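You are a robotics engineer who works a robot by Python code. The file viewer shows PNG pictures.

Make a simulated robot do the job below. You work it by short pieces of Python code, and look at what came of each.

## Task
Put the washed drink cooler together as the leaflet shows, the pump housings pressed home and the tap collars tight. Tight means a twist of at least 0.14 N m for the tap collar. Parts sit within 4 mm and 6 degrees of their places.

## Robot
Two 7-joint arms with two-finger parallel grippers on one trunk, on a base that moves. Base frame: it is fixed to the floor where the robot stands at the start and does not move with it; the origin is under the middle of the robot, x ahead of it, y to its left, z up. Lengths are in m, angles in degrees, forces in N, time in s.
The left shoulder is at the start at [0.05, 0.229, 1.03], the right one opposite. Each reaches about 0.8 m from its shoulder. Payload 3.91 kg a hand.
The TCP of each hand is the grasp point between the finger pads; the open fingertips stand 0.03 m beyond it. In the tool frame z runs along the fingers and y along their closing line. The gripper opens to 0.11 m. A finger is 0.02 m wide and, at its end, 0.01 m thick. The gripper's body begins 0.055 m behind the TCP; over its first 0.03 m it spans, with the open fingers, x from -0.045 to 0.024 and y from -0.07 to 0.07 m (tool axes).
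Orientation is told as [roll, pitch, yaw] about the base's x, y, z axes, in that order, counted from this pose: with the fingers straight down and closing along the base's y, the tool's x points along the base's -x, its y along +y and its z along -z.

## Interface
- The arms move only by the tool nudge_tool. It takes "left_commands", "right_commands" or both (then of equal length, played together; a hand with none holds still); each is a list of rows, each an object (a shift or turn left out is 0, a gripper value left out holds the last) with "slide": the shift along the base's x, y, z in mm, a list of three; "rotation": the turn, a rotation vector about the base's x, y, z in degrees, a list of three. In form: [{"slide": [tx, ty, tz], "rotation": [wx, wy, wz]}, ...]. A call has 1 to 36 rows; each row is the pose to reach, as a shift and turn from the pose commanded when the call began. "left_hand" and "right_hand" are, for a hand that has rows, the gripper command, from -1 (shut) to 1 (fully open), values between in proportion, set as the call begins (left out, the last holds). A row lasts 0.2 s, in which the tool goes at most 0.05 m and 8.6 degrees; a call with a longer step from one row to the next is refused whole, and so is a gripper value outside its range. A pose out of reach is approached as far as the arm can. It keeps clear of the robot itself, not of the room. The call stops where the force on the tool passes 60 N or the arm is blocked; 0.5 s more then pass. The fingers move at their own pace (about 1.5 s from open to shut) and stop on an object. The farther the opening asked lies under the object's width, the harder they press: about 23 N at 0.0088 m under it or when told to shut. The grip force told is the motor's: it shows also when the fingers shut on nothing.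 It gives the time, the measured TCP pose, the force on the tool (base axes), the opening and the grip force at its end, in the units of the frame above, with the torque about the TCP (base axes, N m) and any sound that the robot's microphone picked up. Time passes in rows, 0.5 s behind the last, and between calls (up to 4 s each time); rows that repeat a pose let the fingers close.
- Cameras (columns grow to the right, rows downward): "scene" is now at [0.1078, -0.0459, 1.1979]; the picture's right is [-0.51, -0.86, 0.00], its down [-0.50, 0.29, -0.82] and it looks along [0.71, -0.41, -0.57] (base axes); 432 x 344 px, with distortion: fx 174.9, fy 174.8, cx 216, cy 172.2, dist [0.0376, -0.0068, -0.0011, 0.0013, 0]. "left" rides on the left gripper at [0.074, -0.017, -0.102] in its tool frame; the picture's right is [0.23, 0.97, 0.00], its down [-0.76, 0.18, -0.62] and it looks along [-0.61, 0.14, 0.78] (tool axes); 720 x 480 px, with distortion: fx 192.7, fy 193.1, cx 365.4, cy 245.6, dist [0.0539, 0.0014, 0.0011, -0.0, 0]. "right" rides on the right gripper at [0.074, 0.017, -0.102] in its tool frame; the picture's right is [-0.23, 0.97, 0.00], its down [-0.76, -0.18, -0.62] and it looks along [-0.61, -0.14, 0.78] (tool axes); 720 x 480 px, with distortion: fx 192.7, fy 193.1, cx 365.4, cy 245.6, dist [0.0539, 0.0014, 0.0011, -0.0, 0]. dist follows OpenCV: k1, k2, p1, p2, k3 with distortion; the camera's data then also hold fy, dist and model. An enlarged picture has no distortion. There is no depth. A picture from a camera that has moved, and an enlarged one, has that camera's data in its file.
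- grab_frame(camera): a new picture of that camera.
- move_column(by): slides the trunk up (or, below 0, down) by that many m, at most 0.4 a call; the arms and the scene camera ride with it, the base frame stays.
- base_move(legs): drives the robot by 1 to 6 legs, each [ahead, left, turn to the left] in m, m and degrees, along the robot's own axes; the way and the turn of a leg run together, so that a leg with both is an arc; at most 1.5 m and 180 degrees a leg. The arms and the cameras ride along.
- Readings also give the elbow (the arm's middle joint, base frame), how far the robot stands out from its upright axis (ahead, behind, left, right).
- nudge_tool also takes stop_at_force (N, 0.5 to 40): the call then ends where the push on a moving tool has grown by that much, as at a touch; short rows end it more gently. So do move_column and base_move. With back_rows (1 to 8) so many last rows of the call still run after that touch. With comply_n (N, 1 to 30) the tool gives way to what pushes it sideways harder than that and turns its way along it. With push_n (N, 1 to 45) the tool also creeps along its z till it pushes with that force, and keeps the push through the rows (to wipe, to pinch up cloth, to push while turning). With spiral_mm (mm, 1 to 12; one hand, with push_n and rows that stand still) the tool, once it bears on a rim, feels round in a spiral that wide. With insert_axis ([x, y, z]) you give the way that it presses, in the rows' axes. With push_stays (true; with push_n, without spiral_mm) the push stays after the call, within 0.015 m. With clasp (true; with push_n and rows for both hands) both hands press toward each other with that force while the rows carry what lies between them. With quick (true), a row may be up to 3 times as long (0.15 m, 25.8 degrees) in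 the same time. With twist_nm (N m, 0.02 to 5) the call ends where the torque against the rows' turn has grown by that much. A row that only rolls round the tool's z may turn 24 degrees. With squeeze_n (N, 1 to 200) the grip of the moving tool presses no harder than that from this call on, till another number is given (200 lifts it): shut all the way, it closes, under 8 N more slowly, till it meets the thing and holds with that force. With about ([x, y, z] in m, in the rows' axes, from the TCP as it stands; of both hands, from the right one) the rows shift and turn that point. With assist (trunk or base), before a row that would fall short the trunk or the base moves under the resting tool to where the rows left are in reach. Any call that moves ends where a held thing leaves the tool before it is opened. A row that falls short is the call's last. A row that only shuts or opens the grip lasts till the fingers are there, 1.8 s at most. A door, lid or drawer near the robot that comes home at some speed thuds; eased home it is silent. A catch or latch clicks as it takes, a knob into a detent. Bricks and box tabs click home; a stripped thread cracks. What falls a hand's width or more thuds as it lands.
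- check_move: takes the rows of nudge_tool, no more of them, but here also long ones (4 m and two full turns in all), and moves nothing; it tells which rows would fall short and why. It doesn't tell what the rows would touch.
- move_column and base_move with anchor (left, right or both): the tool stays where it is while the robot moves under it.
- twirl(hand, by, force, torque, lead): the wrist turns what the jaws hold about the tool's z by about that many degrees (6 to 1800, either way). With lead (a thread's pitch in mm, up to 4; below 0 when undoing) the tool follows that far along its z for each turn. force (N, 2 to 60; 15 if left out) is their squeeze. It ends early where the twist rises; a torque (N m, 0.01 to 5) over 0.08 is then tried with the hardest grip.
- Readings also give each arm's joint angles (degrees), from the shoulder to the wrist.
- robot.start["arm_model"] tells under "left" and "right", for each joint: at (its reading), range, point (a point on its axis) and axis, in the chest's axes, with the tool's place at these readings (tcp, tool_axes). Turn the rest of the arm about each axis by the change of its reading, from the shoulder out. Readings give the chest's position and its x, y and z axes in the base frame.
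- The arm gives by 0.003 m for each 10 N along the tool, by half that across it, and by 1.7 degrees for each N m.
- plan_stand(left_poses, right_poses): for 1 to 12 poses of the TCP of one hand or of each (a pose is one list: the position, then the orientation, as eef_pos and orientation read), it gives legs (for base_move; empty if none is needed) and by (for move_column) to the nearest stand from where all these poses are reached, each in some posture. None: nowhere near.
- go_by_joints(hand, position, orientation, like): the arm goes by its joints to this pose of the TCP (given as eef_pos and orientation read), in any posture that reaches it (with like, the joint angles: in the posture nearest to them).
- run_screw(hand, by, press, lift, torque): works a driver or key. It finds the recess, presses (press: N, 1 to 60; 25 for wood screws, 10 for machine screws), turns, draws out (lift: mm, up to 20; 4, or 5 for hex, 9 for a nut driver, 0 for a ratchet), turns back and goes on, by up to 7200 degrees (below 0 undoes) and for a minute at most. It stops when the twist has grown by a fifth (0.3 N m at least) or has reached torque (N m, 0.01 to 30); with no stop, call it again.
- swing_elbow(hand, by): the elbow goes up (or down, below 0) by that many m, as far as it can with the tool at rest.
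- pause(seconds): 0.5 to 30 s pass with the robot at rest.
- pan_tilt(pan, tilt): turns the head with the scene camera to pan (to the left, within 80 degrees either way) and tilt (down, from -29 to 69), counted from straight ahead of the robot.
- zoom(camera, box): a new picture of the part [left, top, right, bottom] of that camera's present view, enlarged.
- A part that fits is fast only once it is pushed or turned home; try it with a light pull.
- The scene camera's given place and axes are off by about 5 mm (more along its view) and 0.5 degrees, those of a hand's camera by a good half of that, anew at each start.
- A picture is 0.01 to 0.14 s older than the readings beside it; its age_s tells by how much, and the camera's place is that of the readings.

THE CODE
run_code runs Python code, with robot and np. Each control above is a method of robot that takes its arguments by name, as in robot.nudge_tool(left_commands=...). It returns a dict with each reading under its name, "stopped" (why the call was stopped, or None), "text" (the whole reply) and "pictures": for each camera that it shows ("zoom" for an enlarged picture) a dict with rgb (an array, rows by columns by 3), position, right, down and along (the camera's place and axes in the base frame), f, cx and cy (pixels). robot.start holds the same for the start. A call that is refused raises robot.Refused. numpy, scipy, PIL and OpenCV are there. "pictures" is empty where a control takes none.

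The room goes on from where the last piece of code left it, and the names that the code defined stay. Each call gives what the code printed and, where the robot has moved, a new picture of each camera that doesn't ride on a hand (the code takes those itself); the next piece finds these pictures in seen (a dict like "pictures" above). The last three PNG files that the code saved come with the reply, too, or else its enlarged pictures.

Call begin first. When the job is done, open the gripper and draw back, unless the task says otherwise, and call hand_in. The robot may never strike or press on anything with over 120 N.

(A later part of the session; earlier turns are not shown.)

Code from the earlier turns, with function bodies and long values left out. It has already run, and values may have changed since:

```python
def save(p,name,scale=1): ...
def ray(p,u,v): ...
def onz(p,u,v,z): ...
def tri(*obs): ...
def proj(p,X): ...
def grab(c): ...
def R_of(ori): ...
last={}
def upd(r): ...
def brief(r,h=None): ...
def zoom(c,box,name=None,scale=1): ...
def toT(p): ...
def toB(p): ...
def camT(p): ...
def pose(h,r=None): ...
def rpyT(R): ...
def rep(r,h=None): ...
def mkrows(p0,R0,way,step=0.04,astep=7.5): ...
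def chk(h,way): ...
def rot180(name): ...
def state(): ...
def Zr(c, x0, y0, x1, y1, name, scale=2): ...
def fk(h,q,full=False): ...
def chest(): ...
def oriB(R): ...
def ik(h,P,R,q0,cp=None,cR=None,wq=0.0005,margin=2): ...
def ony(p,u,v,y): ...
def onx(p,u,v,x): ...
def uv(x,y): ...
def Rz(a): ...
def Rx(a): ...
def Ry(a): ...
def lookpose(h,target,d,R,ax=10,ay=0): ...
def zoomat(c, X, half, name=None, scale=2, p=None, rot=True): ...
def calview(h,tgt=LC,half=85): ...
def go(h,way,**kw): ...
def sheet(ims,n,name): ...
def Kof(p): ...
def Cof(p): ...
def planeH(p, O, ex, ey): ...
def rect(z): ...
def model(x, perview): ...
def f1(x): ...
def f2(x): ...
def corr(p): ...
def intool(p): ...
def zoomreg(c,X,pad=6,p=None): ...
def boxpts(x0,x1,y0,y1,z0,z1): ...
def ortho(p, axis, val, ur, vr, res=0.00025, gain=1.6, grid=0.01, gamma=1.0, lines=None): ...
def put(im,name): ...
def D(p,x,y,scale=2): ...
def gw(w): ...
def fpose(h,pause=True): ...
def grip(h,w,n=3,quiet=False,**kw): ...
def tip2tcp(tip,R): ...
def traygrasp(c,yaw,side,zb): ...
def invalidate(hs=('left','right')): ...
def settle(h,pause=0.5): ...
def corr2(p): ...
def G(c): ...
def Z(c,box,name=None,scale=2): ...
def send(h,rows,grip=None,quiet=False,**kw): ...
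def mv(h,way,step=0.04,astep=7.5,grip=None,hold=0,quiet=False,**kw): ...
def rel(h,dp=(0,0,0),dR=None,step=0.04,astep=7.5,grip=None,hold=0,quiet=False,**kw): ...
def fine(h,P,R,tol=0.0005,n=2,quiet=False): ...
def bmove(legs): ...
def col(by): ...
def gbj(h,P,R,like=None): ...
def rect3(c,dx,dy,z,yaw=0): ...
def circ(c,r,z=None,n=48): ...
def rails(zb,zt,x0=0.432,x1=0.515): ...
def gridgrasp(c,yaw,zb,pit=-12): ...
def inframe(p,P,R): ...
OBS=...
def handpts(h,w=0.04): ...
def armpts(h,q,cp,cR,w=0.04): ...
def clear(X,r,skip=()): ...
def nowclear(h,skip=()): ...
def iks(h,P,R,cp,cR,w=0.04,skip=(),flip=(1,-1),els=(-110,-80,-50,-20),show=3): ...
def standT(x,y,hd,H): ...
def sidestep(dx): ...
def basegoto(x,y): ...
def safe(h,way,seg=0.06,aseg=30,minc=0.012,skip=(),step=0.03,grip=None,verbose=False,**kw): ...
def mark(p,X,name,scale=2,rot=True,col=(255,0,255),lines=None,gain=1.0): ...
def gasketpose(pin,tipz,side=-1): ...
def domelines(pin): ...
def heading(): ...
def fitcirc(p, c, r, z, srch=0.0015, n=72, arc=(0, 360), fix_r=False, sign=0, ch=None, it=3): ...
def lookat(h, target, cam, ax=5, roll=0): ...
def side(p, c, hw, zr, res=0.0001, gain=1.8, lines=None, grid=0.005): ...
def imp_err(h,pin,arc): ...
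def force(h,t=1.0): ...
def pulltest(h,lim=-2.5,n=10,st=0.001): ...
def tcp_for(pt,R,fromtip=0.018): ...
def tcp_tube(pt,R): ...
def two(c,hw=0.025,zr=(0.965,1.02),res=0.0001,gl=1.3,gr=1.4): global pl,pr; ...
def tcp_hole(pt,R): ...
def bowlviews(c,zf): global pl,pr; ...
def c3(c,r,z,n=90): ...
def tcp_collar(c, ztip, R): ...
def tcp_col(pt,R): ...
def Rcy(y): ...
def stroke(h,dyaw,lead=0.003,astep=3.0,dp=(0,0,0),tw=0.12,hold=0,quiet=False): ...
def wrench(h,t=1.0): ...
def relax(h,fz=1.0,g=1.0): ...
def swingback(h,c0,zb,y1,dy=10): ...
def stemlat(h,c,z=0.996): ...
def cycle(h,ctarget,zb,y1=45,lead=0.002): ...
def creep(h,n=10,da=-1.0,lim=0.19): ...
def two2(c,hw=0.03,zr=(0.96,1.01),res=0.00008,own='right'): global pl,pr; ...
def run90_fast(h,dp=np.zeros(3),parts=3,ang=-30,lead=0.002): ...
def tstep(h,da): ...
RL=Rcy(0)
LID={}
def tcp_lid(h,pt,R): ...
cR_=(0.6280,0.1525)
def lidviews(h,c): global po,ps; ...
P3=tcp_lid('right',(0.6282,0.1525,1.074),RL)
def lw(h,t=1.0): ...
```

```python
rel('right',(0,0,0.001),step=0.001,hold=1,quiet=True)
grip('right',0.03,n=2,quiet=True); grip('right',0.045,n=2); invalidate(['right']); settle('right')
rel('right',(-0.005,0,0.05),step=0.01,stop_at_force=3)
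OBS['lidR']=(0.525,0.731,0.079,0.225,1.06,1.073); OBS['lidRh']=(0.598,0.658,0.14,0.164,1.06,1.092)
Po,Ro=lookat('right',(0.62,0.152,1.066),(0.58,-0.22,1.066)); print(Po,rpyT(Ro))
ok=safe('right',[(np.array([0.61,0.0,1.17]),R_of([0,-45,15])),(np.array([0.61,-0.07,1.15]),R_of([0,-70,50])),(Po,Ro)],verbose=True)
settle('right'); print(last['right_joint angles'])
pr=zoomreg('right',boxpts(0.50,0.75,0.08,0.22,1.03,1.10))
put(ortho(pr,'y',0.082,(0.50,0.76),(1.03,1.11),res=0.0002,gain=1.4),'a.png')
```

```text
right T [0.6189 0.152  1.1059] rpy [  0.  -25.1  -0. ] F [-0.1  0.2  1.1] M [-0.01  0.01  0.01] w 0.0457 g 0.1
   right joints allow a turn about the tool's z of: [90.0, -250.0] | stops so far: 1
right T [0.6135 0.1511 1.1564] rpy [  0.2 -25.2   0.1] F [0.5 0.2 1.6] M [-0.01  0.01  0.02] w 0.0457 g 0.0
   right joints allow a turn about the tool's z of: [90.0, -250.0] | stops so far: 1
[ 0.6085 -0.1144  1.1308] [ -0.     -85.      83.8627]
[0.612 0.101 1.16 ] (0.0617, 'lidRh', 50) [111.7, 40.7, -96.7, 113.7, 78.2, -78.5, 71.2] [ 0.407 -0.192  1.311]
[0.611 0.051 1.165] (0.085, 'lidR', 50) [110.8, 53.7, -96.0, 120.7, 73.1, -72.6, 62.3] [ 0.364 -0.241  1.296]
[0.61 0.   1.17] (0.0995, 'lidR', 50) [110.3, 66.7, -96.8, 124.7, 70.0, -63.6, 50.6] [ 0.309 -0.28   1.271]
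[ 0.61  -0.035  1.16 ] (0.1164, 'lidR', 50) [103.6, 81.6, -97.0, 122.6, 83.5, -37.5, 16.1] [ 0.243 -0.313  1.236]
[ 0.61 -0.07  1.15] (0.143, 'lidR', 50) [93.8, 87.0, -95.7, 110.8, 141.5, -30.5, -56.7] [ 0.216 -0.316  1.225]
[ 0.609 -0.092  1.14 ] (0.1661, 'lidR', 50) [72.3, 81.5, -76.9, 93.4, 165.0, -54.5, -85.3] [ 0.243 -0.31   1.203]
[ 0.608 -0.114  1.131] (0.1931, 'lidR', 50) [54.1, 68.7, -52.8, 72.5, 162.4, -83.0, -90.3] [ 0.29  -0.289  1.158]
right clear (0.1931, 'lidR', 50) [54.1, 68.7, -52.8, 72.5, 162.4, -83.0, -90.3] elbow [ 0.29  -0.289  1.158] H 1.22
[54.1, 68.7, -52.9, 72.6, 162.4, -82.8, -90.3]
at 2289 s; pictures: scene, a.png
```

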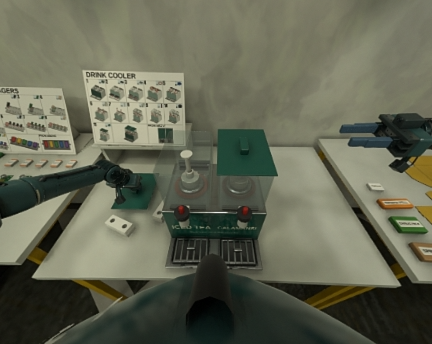

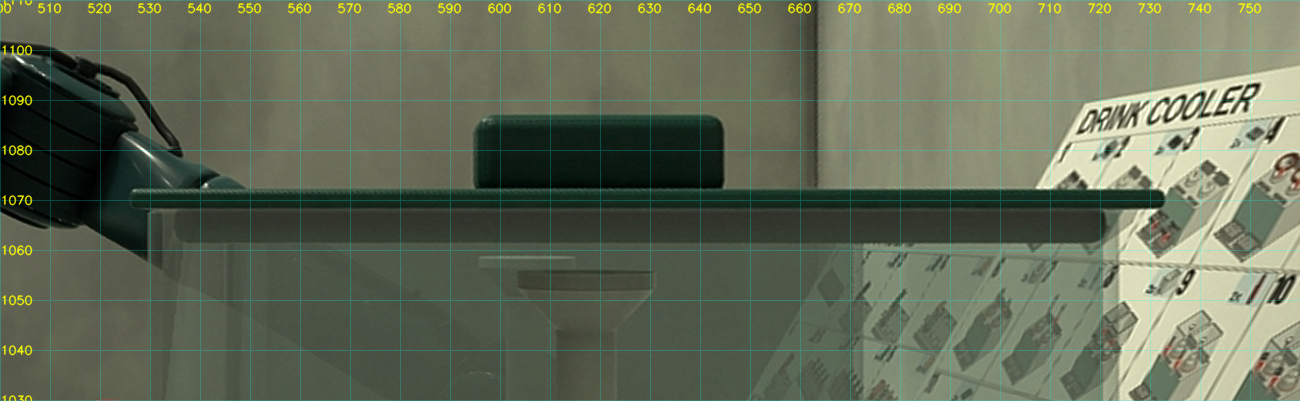

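```python
cL_=(0.6275,0.3126)
P2=tcp_lid('left',(cL_[0],cL_[1],1.080),RL)
ok=safe('left',[(np.array([0.68,0.58,0.95]),RL),(np.array([0.63,0.57,1.14]),RL),(P2+[0,0,0.014],RL),(P2,RL)],verbose=True,step=0.025)
if ok:
    settle('left'); fine('left',P2,RL); lidviews('left',cL_)
    settle('right'); pr=zoomreg('right',boxpts(0.50,0.75,0.24,0.38,1.03,1.11))
    put(ortho(pr,'y',0.242,(0.50,0.76),(1.03,1.12),res=0.0002,gain=1.5),'c.png')
```

```text
[0.708 0.582 0.847] (0.1108, 'tubeB', 47) [69.0, 48.5, -94.1, 71.2, 68.8, -44.5, 31.7] [0.365 0.673 1.137]
[0.694 0.581 0.898] (0.1354, 'cooler', 1) [73.6, 54.3, -93.6, 81.2, 68.4, -50.3, 34.6] [0.348 0.695 1.161]
[0.68 0.58 0.95] (0.1418, 'bowlL', 1) [77.8, 59.0, -91.1, 88.9, 69.6, -57.0, 35.2] [0.331 0.708 1.183]
[0.668 0.577 0.997] (0.1384, 'bowlL', 1) [81.7, 61.8, -88.3, 94.2, 71.5, -63.6, 35.6] [0.323 0.716 1.198]
[0.655 0.575 1.045] (0.1377, 'bowlL', 1) [90.8, 64.2, -90.4, 98.6, 76.2, -69.4, 36.0] [0.312 0.721 1.216]
[0.643 0.572 1.092] (0.1506, 'bowlL', 1) [94.8, 65.4, -87.1, 100.7, 79.2, -76.1, 35.5] [0.308 0.727 1.226]
[0.63 0.57 1.14] (0.1734, 'bowlL', 47) [99.1, 65.7, -83.5, 102.1, 82.4, -83.2, 35.7] [0.303 0.727 1.241]
[0.627 0.519 1.14 ] (0.1275, 'bowlL', 47) [100.6, 60.6, -85.1, 106.0, 81.4, -84.1, 44.6] [0.326 0.715 1.248]
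[0.624 0.467 1.14 ] (0.0895, 'bowlL', 47) [100.3, 54.2, -84.5, 107.8, 80.2, -86.0, 52.7] [0.357 0.692 1.251]
[0.621 0.416 1.14 ] (0.0663, 'bowlL', 47) [100.3, 46.8, -85.2, 108.4, 78.9, -87.1, 60.7] [0.382 0.665 1.26 ]
[0.619 0.364 1.14 ] (0.0654, 'bowlL', 50) [101.6, 38.6, -86.3, 107.2, 78.8, -88.1, 67.6] [0.409 0.633 1.27 ]
[0.616 0.313 1.14 ] (0.066, 'bowlL', 50) [101.4, 30.0, -85.9, 104.2, 78.0, -89.7, 72.9] [0.435 0.593 1.272]
[0.616 0.313 1.126] (0.0506, 'bowlL', 50) [99.8, 30.2, -86.7, 105.0, 76.3, -88.5, 73.7] [0.439 0.594 1.266]
left clear (0.0506, 'bowlL', 50) [99.8, 30.2, -86.7, 105.0, 76.3, -88.5, 73.7] elbow [0.439 0.594 1.266] H 1.217
left at [0.6157 0.3129 1.1258] [ -0.2 -25.    0.2] err mm [ 0.1 -0.3  0. ]
lid [0.627  0.3132 1.0797] [ -0.2  -25.     0.27]
at 2304 s; pictures: scene, a.png, b.png, c.png
```

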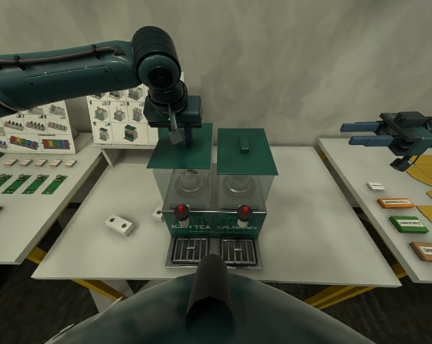

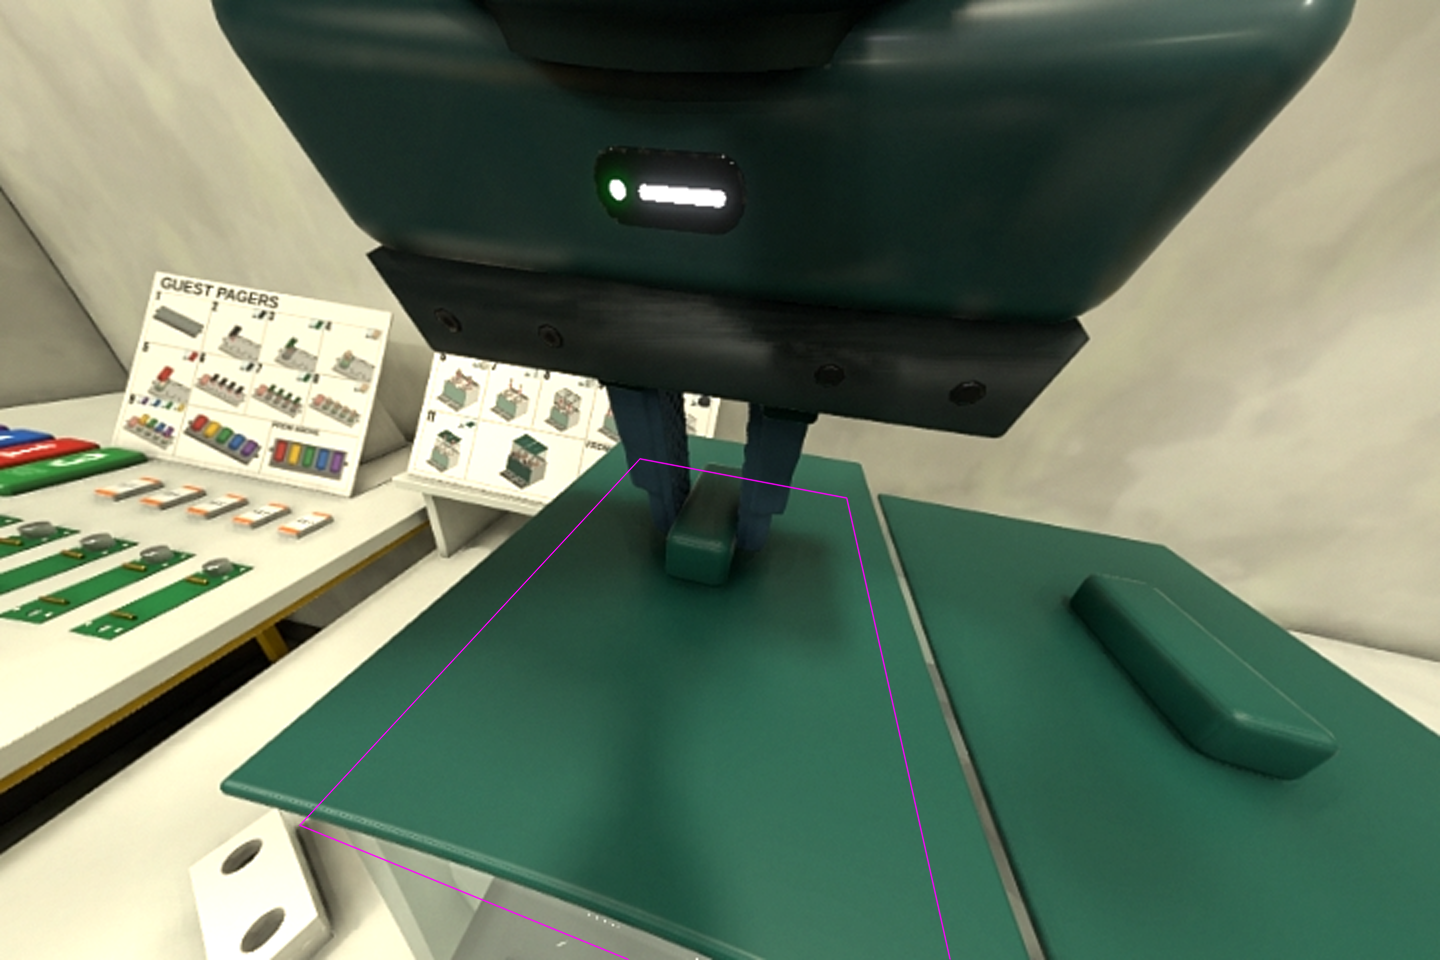

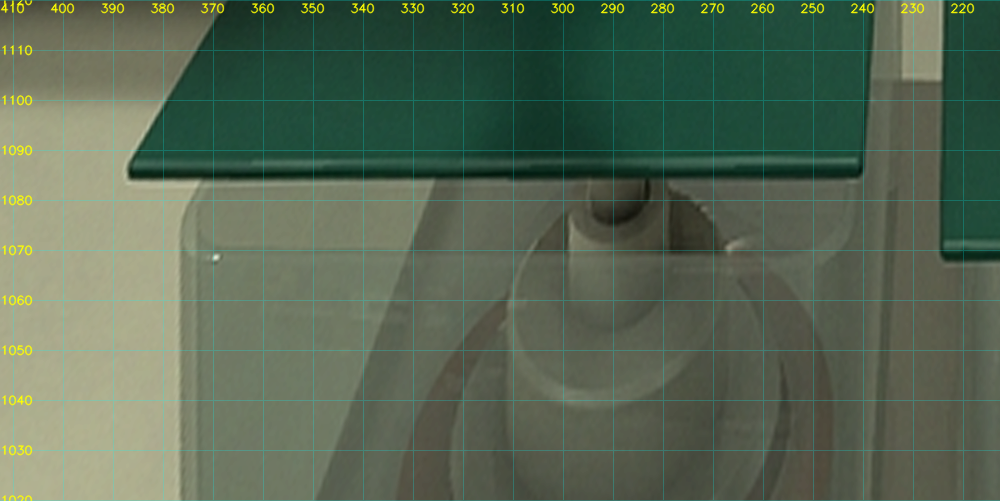

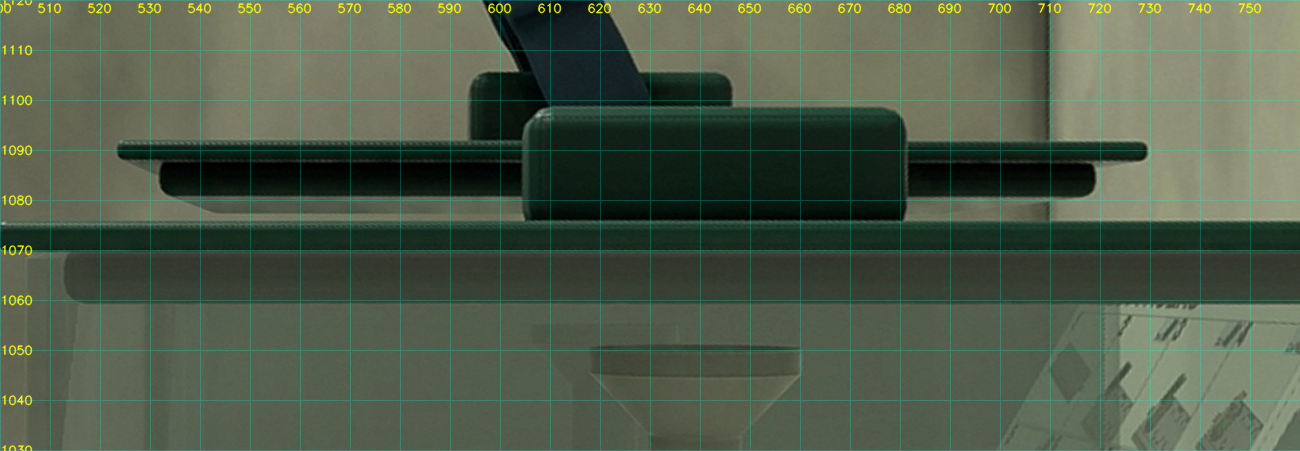

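```python
P3=pose('left')[0]+np.array([0.0012,-0.0012,-0.008])
mv('left',(P3,RL),step=0.003,quiet=True); settle('left'); fine('left',P3,RL)
r=mv('left',(P3+[0,0,-0.015],RL),step=0.001,stop_at_force=4.0); settle('left'); lw('left')
rel('left',(0,0,-0.0012),step=0.001,hold=2,quiet=True); lw('left')
lidviews('left',cL_)
```

```text
left at [0.6165 0.3121 1.1177] [ -0.2 -25.1   0.1] err mm [ 0.1 -0.1 -0.1]
left T [0.6169 0.3115 1.1075] rpy [ -0.2 -25.1   0.2] F [-0.  -0.4 -0.2] M [ 0.01 -0.01 -0.04] w 0.0215 g 23.5
STOPPED stopped in row 16 (left hand): the force on the tool changed by as much as was asked; the commanded pose now lies on the row's line, as far along as the tool got
   left joints allow a turn about the tool's z of: [240.0, -100.0] | stops so far: 1 | stopped in row 16 (left hand): the force on the tool changed by as much as was asked; the commanded pose now lies on the row's line, as far along as the tool got
F [ 0.2 -0.1  1.3] M [ 0.015  0.038 -0.019] contact xy [-0.029  0.012] lid [0.6287 0.3114 1.0616] [ -0.2 -25.1   0.2]
F [ 0.5 -0.3  0.9] M [0.057 0.02  0.014] contact xy [-0.023  0.063] lid [0.6287 0.3114 1.0616] [ -0.2 -25.1   0.2]
lid [0.6287 0.3114 1.0616] [ -0.2  -25.1    0.17]
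at 2315 s; pictures: scene, a.png, b.png
```

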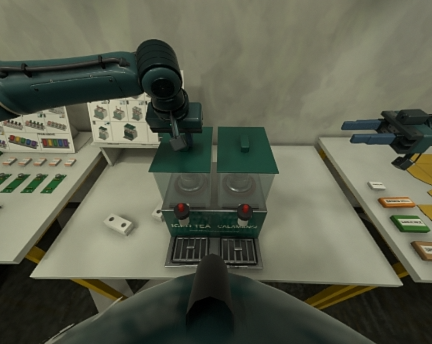

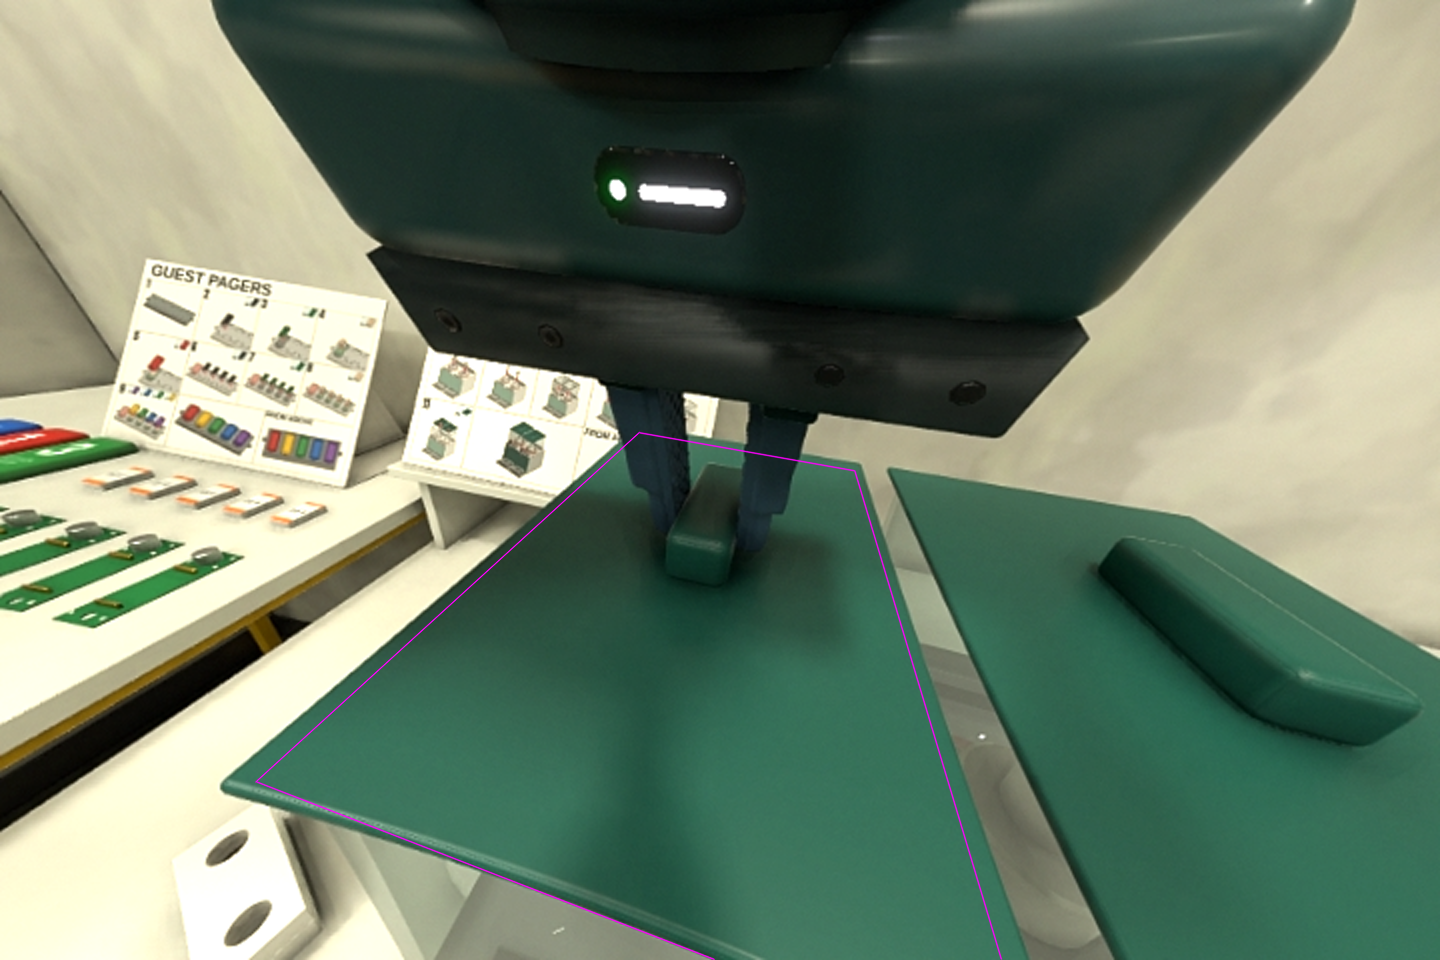

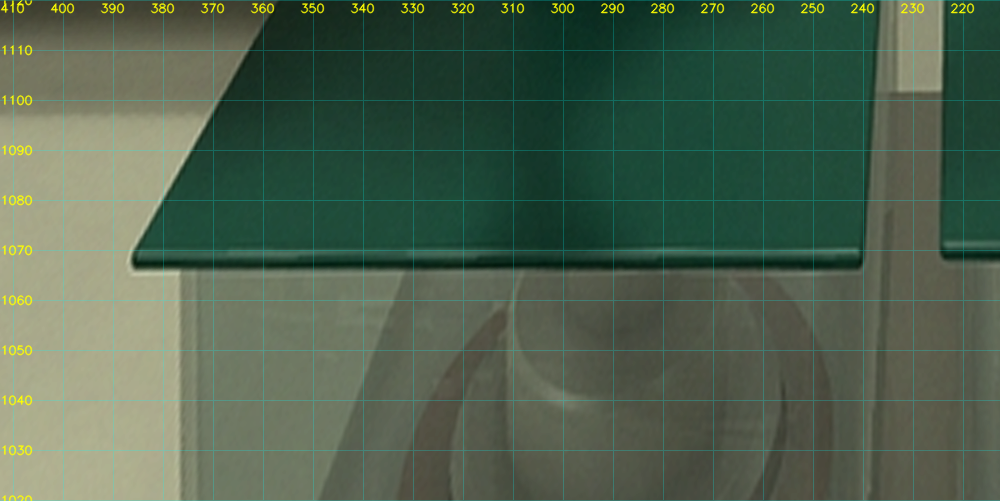

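```python
grip('left',0.03,n=2,quiet=True); grip('left',0.045,n=2); invalidate(['left']); settle('left')
rel('left',(-0.005,0,0.05),step=0.01,stop_at_force=3)
OBS['lidL']=(0.525,0.731,0.239,0.385,1.06,1.073); OBS['lidLh']=(0.598,0.658,0.30,0.324,1.06,1.092)
Po,Ro=lookat('left',(0.62,0.312,1.03),(0.57,0.68,1.05)); print(Po,rpyT(Ro))
ok=safe('left',[(np.array([0.62,0.46,1.17]),R_of([0,-45,-15])),(np.array([0.62,0.54,1.14]),R_of([0,-68,-45])),(Po,Ro)],verbose=True)
settle('left')
pl=zoomreg('left',boxpts(0.45,0.75,0.24,0.38,0.90,1.10))
put(ortho(pl,'y',0.382,(0.45,0.76),(0.89,1.11),res=0.00025,gain=1.6),'a.png')
put(ortho(pl,'y',0.312,(0.44,0.76),(0.89,1.11),res=0.00025,gain=1.6),'b.png')
```

```text
left T [0.6163 0.3126 1.1055] rpy [ -0.2 -25.1   0.2] F [-0.8 -0.4 -0.1] M [ 0.06  0.01 -0.03] w 0.0454 g 0.1
   left joints allow a turn about the tool's z of: [240.0, -100.0] | stops so far: 1
left T [0.6115 0.3134 1.1546] rpy [ -0.3 -25.1   0.1] F [-0.1 -1.1 -0.3] M [-0.    0.06 -0.03] w 0.0454 g 0.0
   left joints allow a turn about the tool's z of: [240.0, -100.0] | stops so far: 1
[0.6018 0.5719 1.1089] [ -0.     -81.9174 -82.2626]
[0.614 0.361 1.161] (0.0619, 'lidLh', 47) [103.7, 41.9, -85.3, 112.0, 76.0, -84.8, 65.0] [0.395 0.647 1.269]
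[0.617 0.411 1.165] (0.0835, 'lidL', 47) [101.6, 53.3, -83.7, 117.3, 72.4, -77.7, 55.2] [0.358 0.687 1.252]
[0.62 0.46 1.17] (0.0986, 'lidL', 47) [98.6, 65.1, -81.6, 120.0, 71.5, -67.8, 43.3] [0.307 0.726 1.238]
[0.62  0.5   1.155] (0.114, 'lidL', 47) [90.3, 78.8, -80.9, 117.9, 85.0, -42.3, 12.9] [0.238 0.754 1.213]
[0.62 0.54 1.14] (0.1423, 'lidL', 47) [79.3, 84.3, -78.7, 106.9, 132.4, -32.5, -47.6] [0.209 0.756 1.207]
[0.611 0.556 1.124] (0.1591, 'lidL', 47) [71.0, 79.8, -74.9, 90.9, 160.6, -54.4, -82.6] [0.232 0.754 1.193]
[0.602 0.572 1.109] (0.1801, 'lidL', 47) [65.0, 69.3, -68.3, 70.8, 164.9, -82.5, -93.7] [0.278 0.735 1.163]
left clear (0.1801, 'lidL', 47) [65.0, 69.3, -68.3, 70.8, 164.9, -82.5, -93.7] elbow [0.278 0.735 1.163] H 1.208
at 2327 s; pictures: scene, a.png, b.png
```

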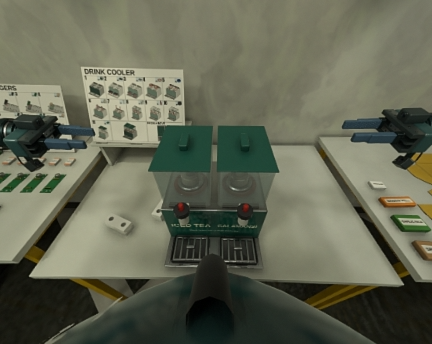

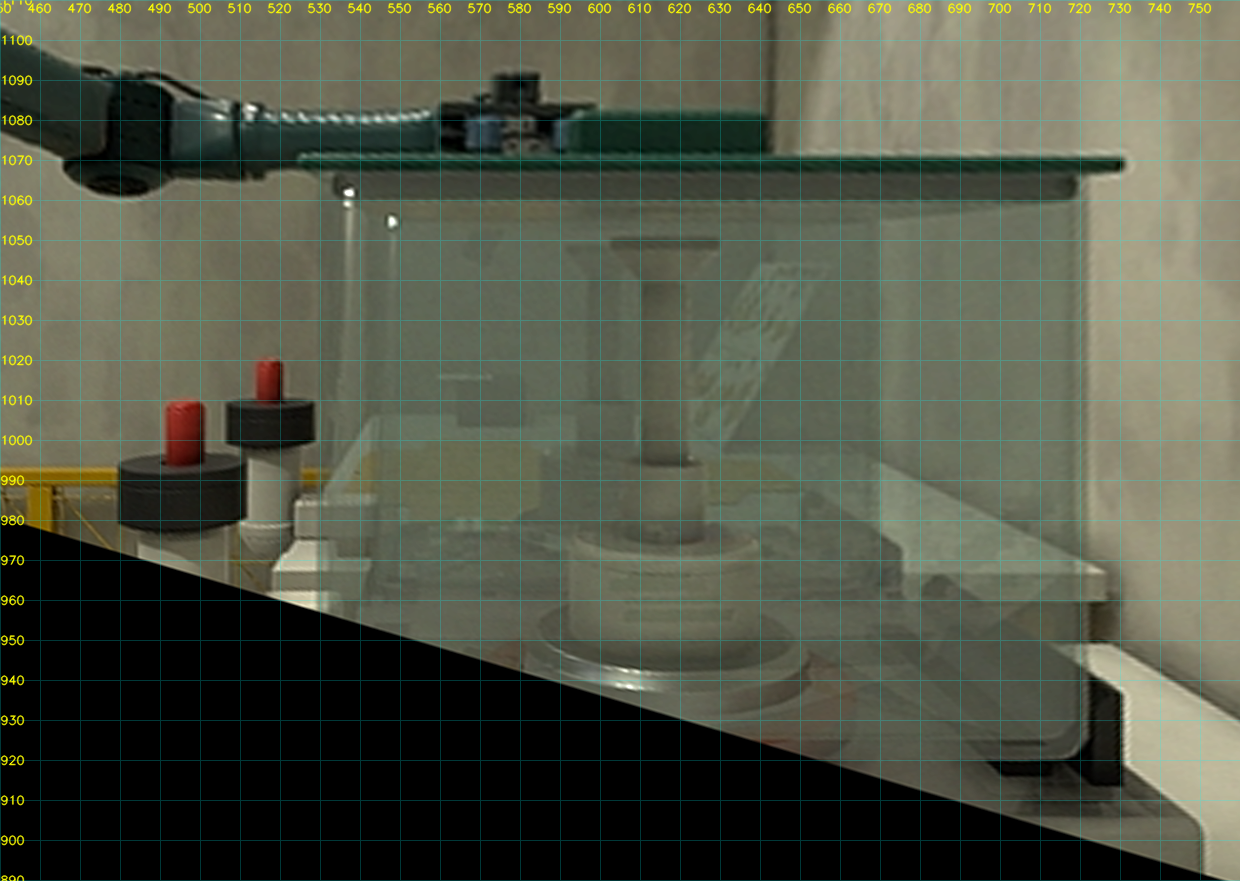

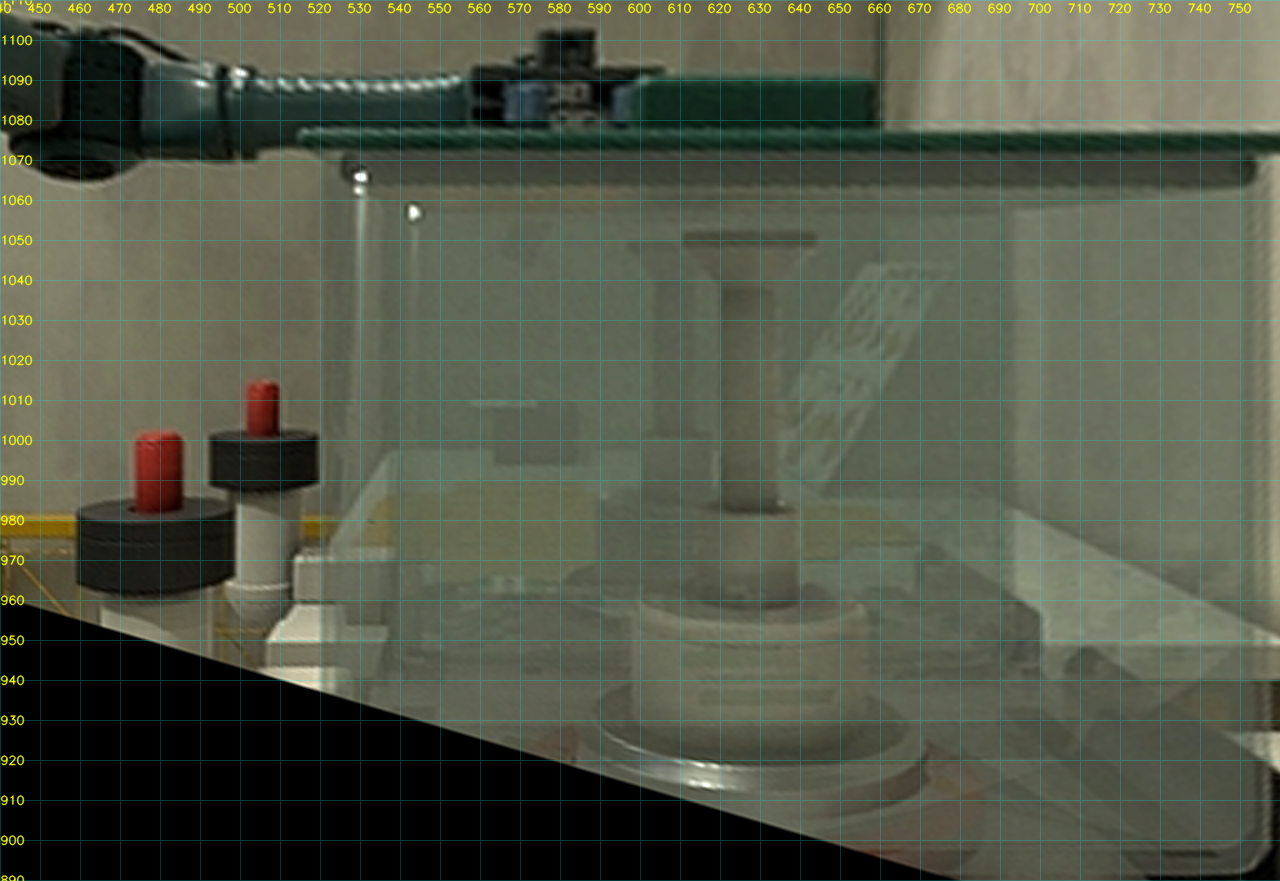

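```python
for h in ['left','right']:
    P,R=pose(h); safe(h,[(P+[-0.02,0,-0.115],R)]); settle(h)
pl=zoomreg('left',boxpts(0.45,0.75,0.24,0.38,0.89,1.0)); pr=zoomreg('right',boxpts(0.45,0.75,0.08,0.22,0.89,1.0))
put(ortho(pl,'y',0.382,(0.45,0.76),(0.88,1.02),res=0.00022,gain=1.6),'a.png')
put(ortho(pr,'y',0.082,(0.45,0.76),(0.88,1.02),res=0.00022,gain=1.5),'b.png')
ps=zoomreg('scene',boxpts(0.42,0.74,0.06,0.40,0.72,1.10)); mark(ps,None,'c.png',scale=3,rot=False,gain=1.3)
```

```text
left clear (0.115, 'ltable', 43) [35.3, 61.0, -42.0, 65.7, 152.3, -85.4, -101.4] elbow [0.267 0.716 1.088] H 1.211
right clear (0.1505, 'rtable', 43) [29.1, 60.0, -30.0, 69.2, 150.1, -86.4, -96.5] elbow [ 0.273 -0.268  1.076] H 1.211
at 2331 s; pictures: scene, a.png, b.png, c.png
```

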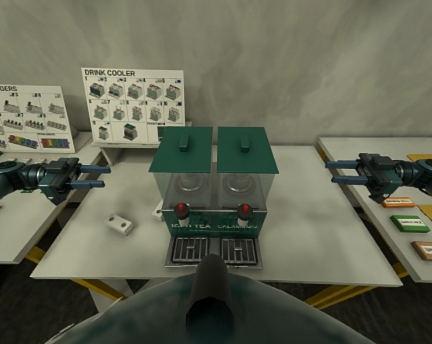

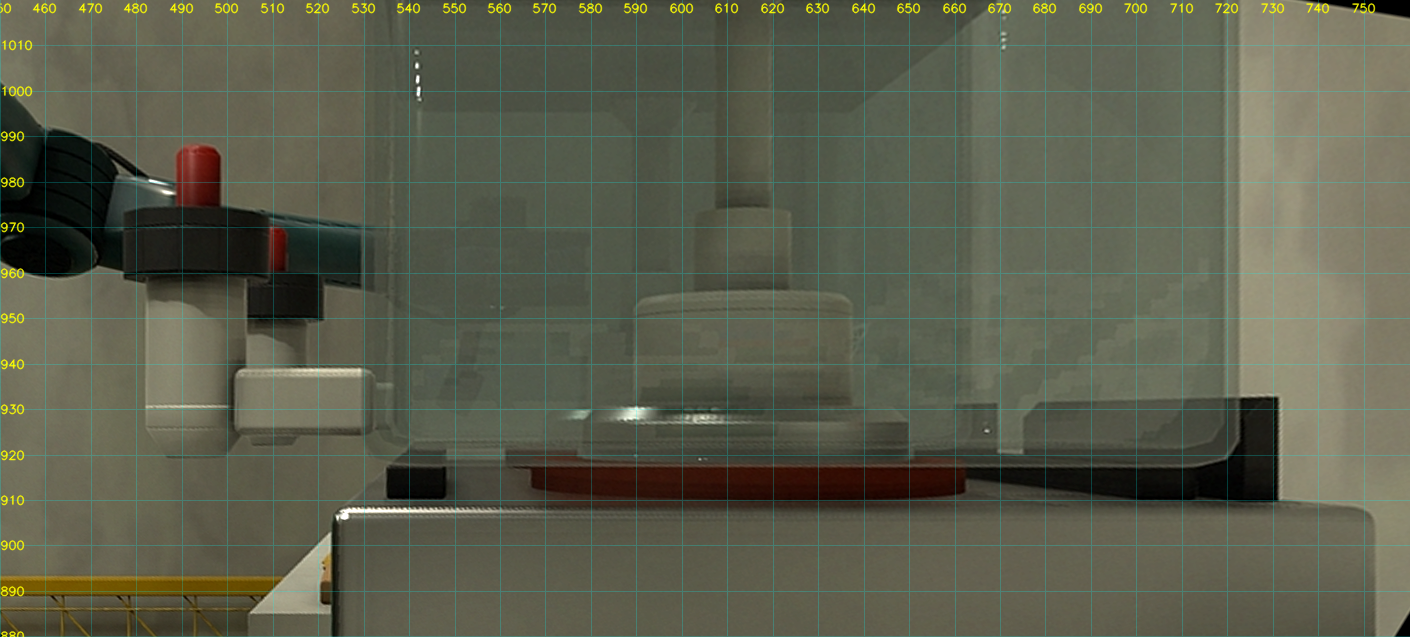

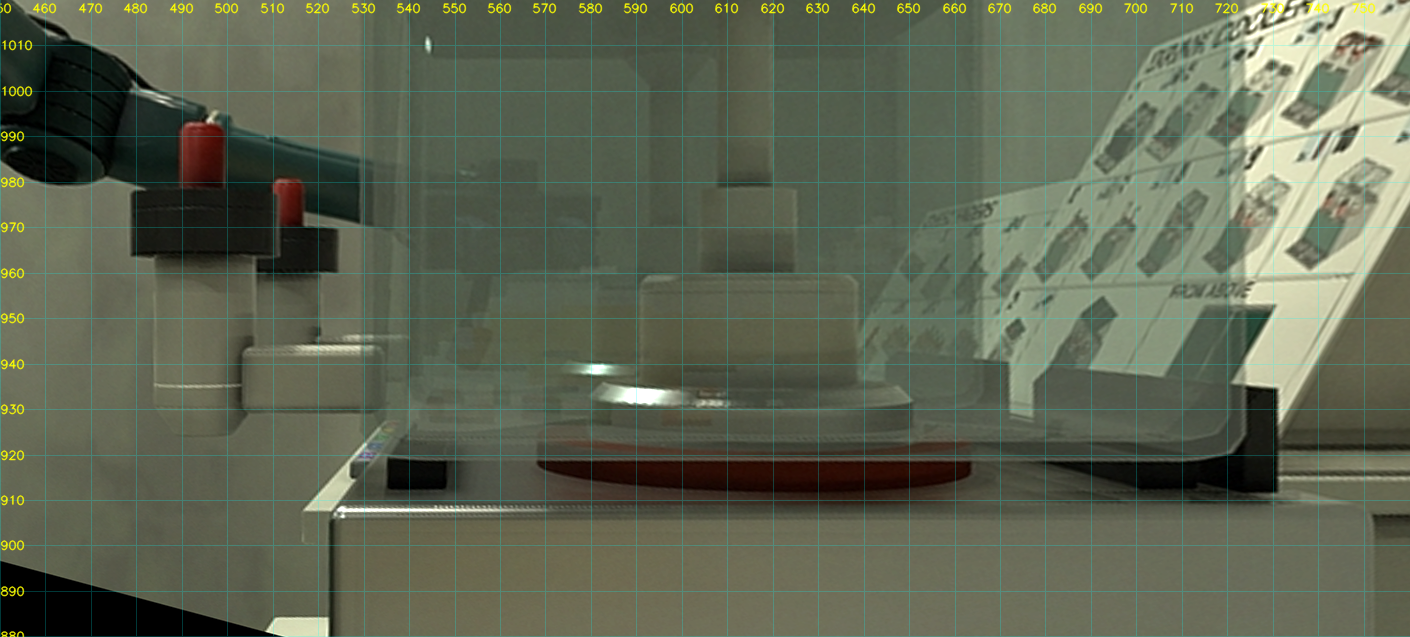

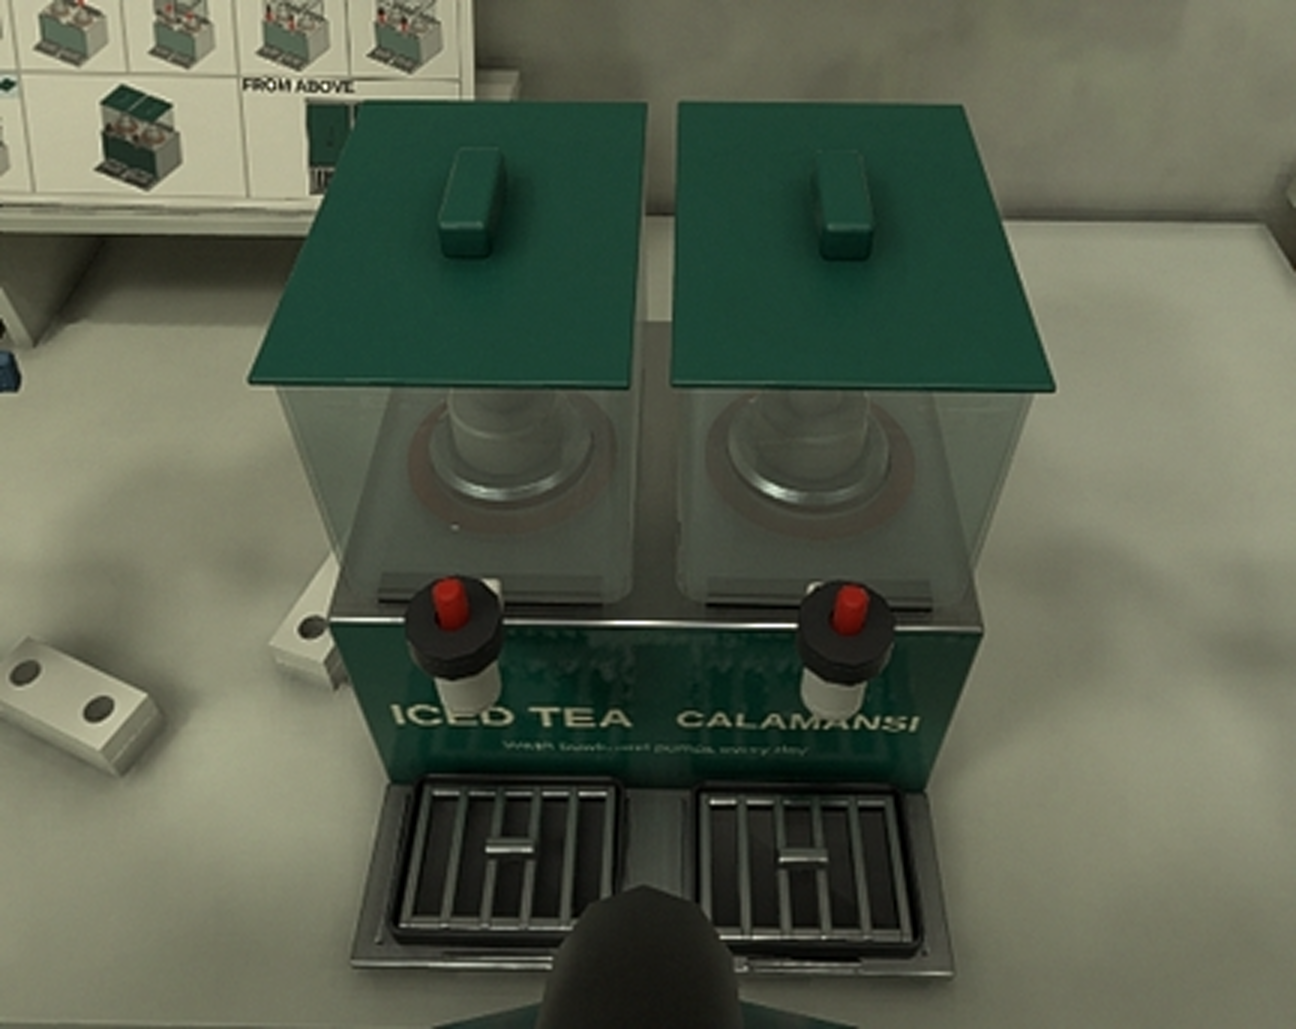

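```python
for h,dy in [('left',0.02),('right',-0.02)]:
    P,R=pose(h); safe(h,[(P+[-0.03,dy,0.10],R)],grip=1.0)
basegoto(-0.08,0.22)
r=robot.pause(seconds=3); print(r.get('heard'), r['left_gripper_width'], r['right_gripper_width'], r['left_contact_force'], r['right_contact_force'])
print(pose('left')[0],pose('right')[0])
ps=zoomreg('scene',boxpts(0.40,0.80,-0.1,0.65,0.72,1.10)); mark(ps,None,'c.png',scale=3,rot=False,gain=1.3)
```

```text
left clear (0.1835, 'ltable', 43) [23.3, 64.9, -13.1, 78.6, 146.7, -89.2, -83.3] elbow [0.233 0.731 1.098] H 1.212
right clear (0.2077, 'lidR', 50) [19.6, 62.6, -4.1, 81.2, 145.9, -89.7, -78.2] elbow [ 0.246 -0.278  1.084] H 1.212
base [-0.0737  0.2203  1.2105] heading 1.1 None
  took 1.8
None 0.1101 0.1095 [0.1, 0.3, -0.1] [-0.6, -0.7, 0.2]
[0.3572 0.5924 1.0949] [ 0.3675 -0.1369  1.1178]
at 2340 s; pictures: scene, c.png
```

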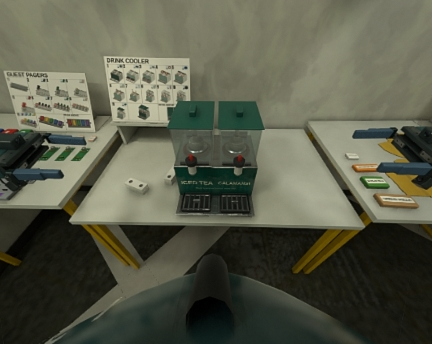

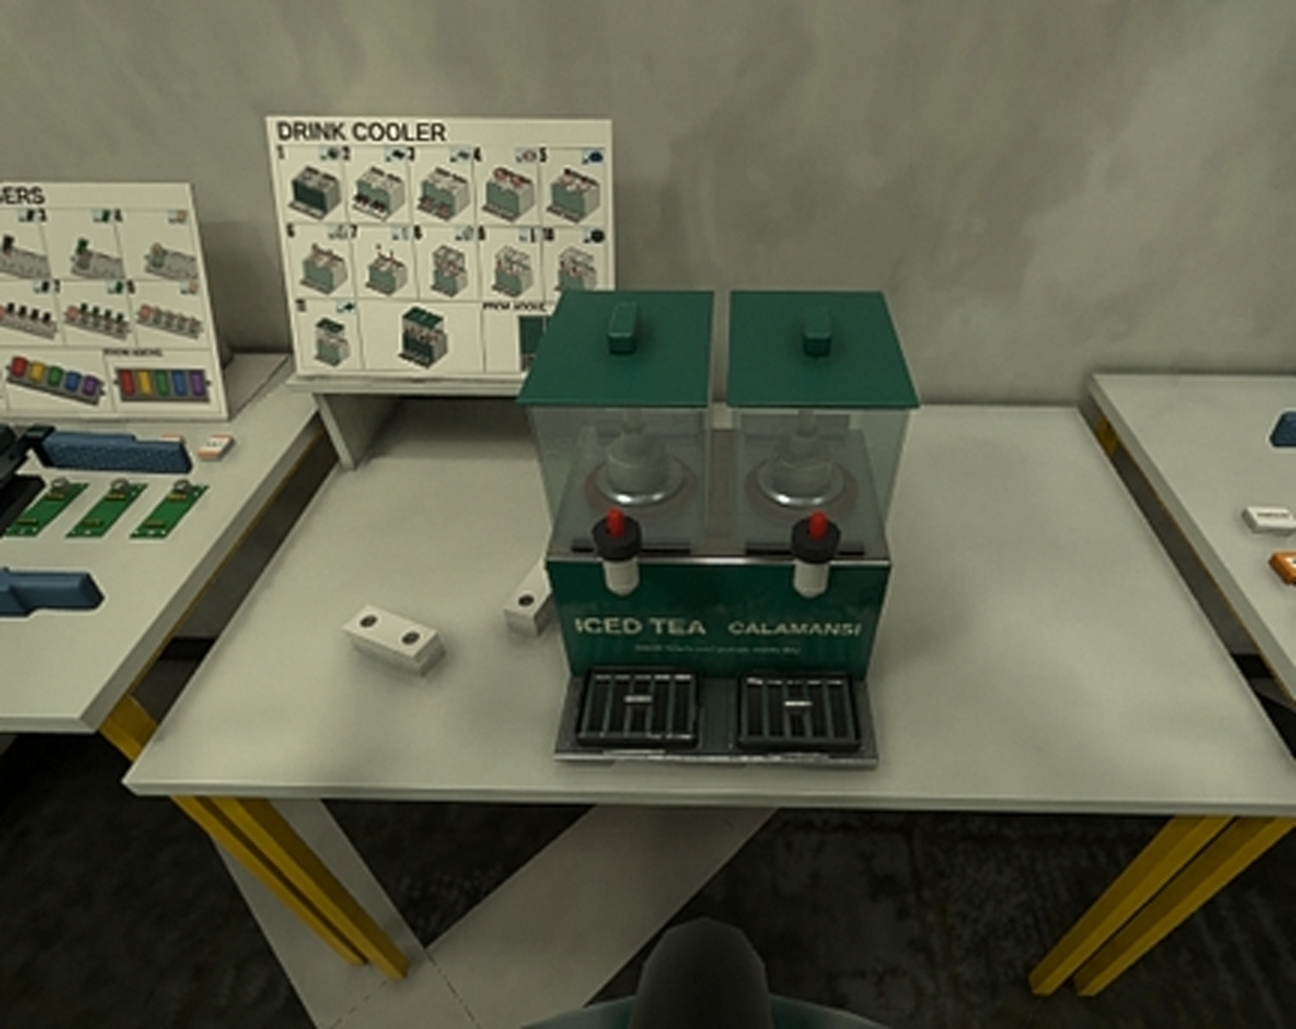

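Request:
hand_in()

```text
Handed in.
```

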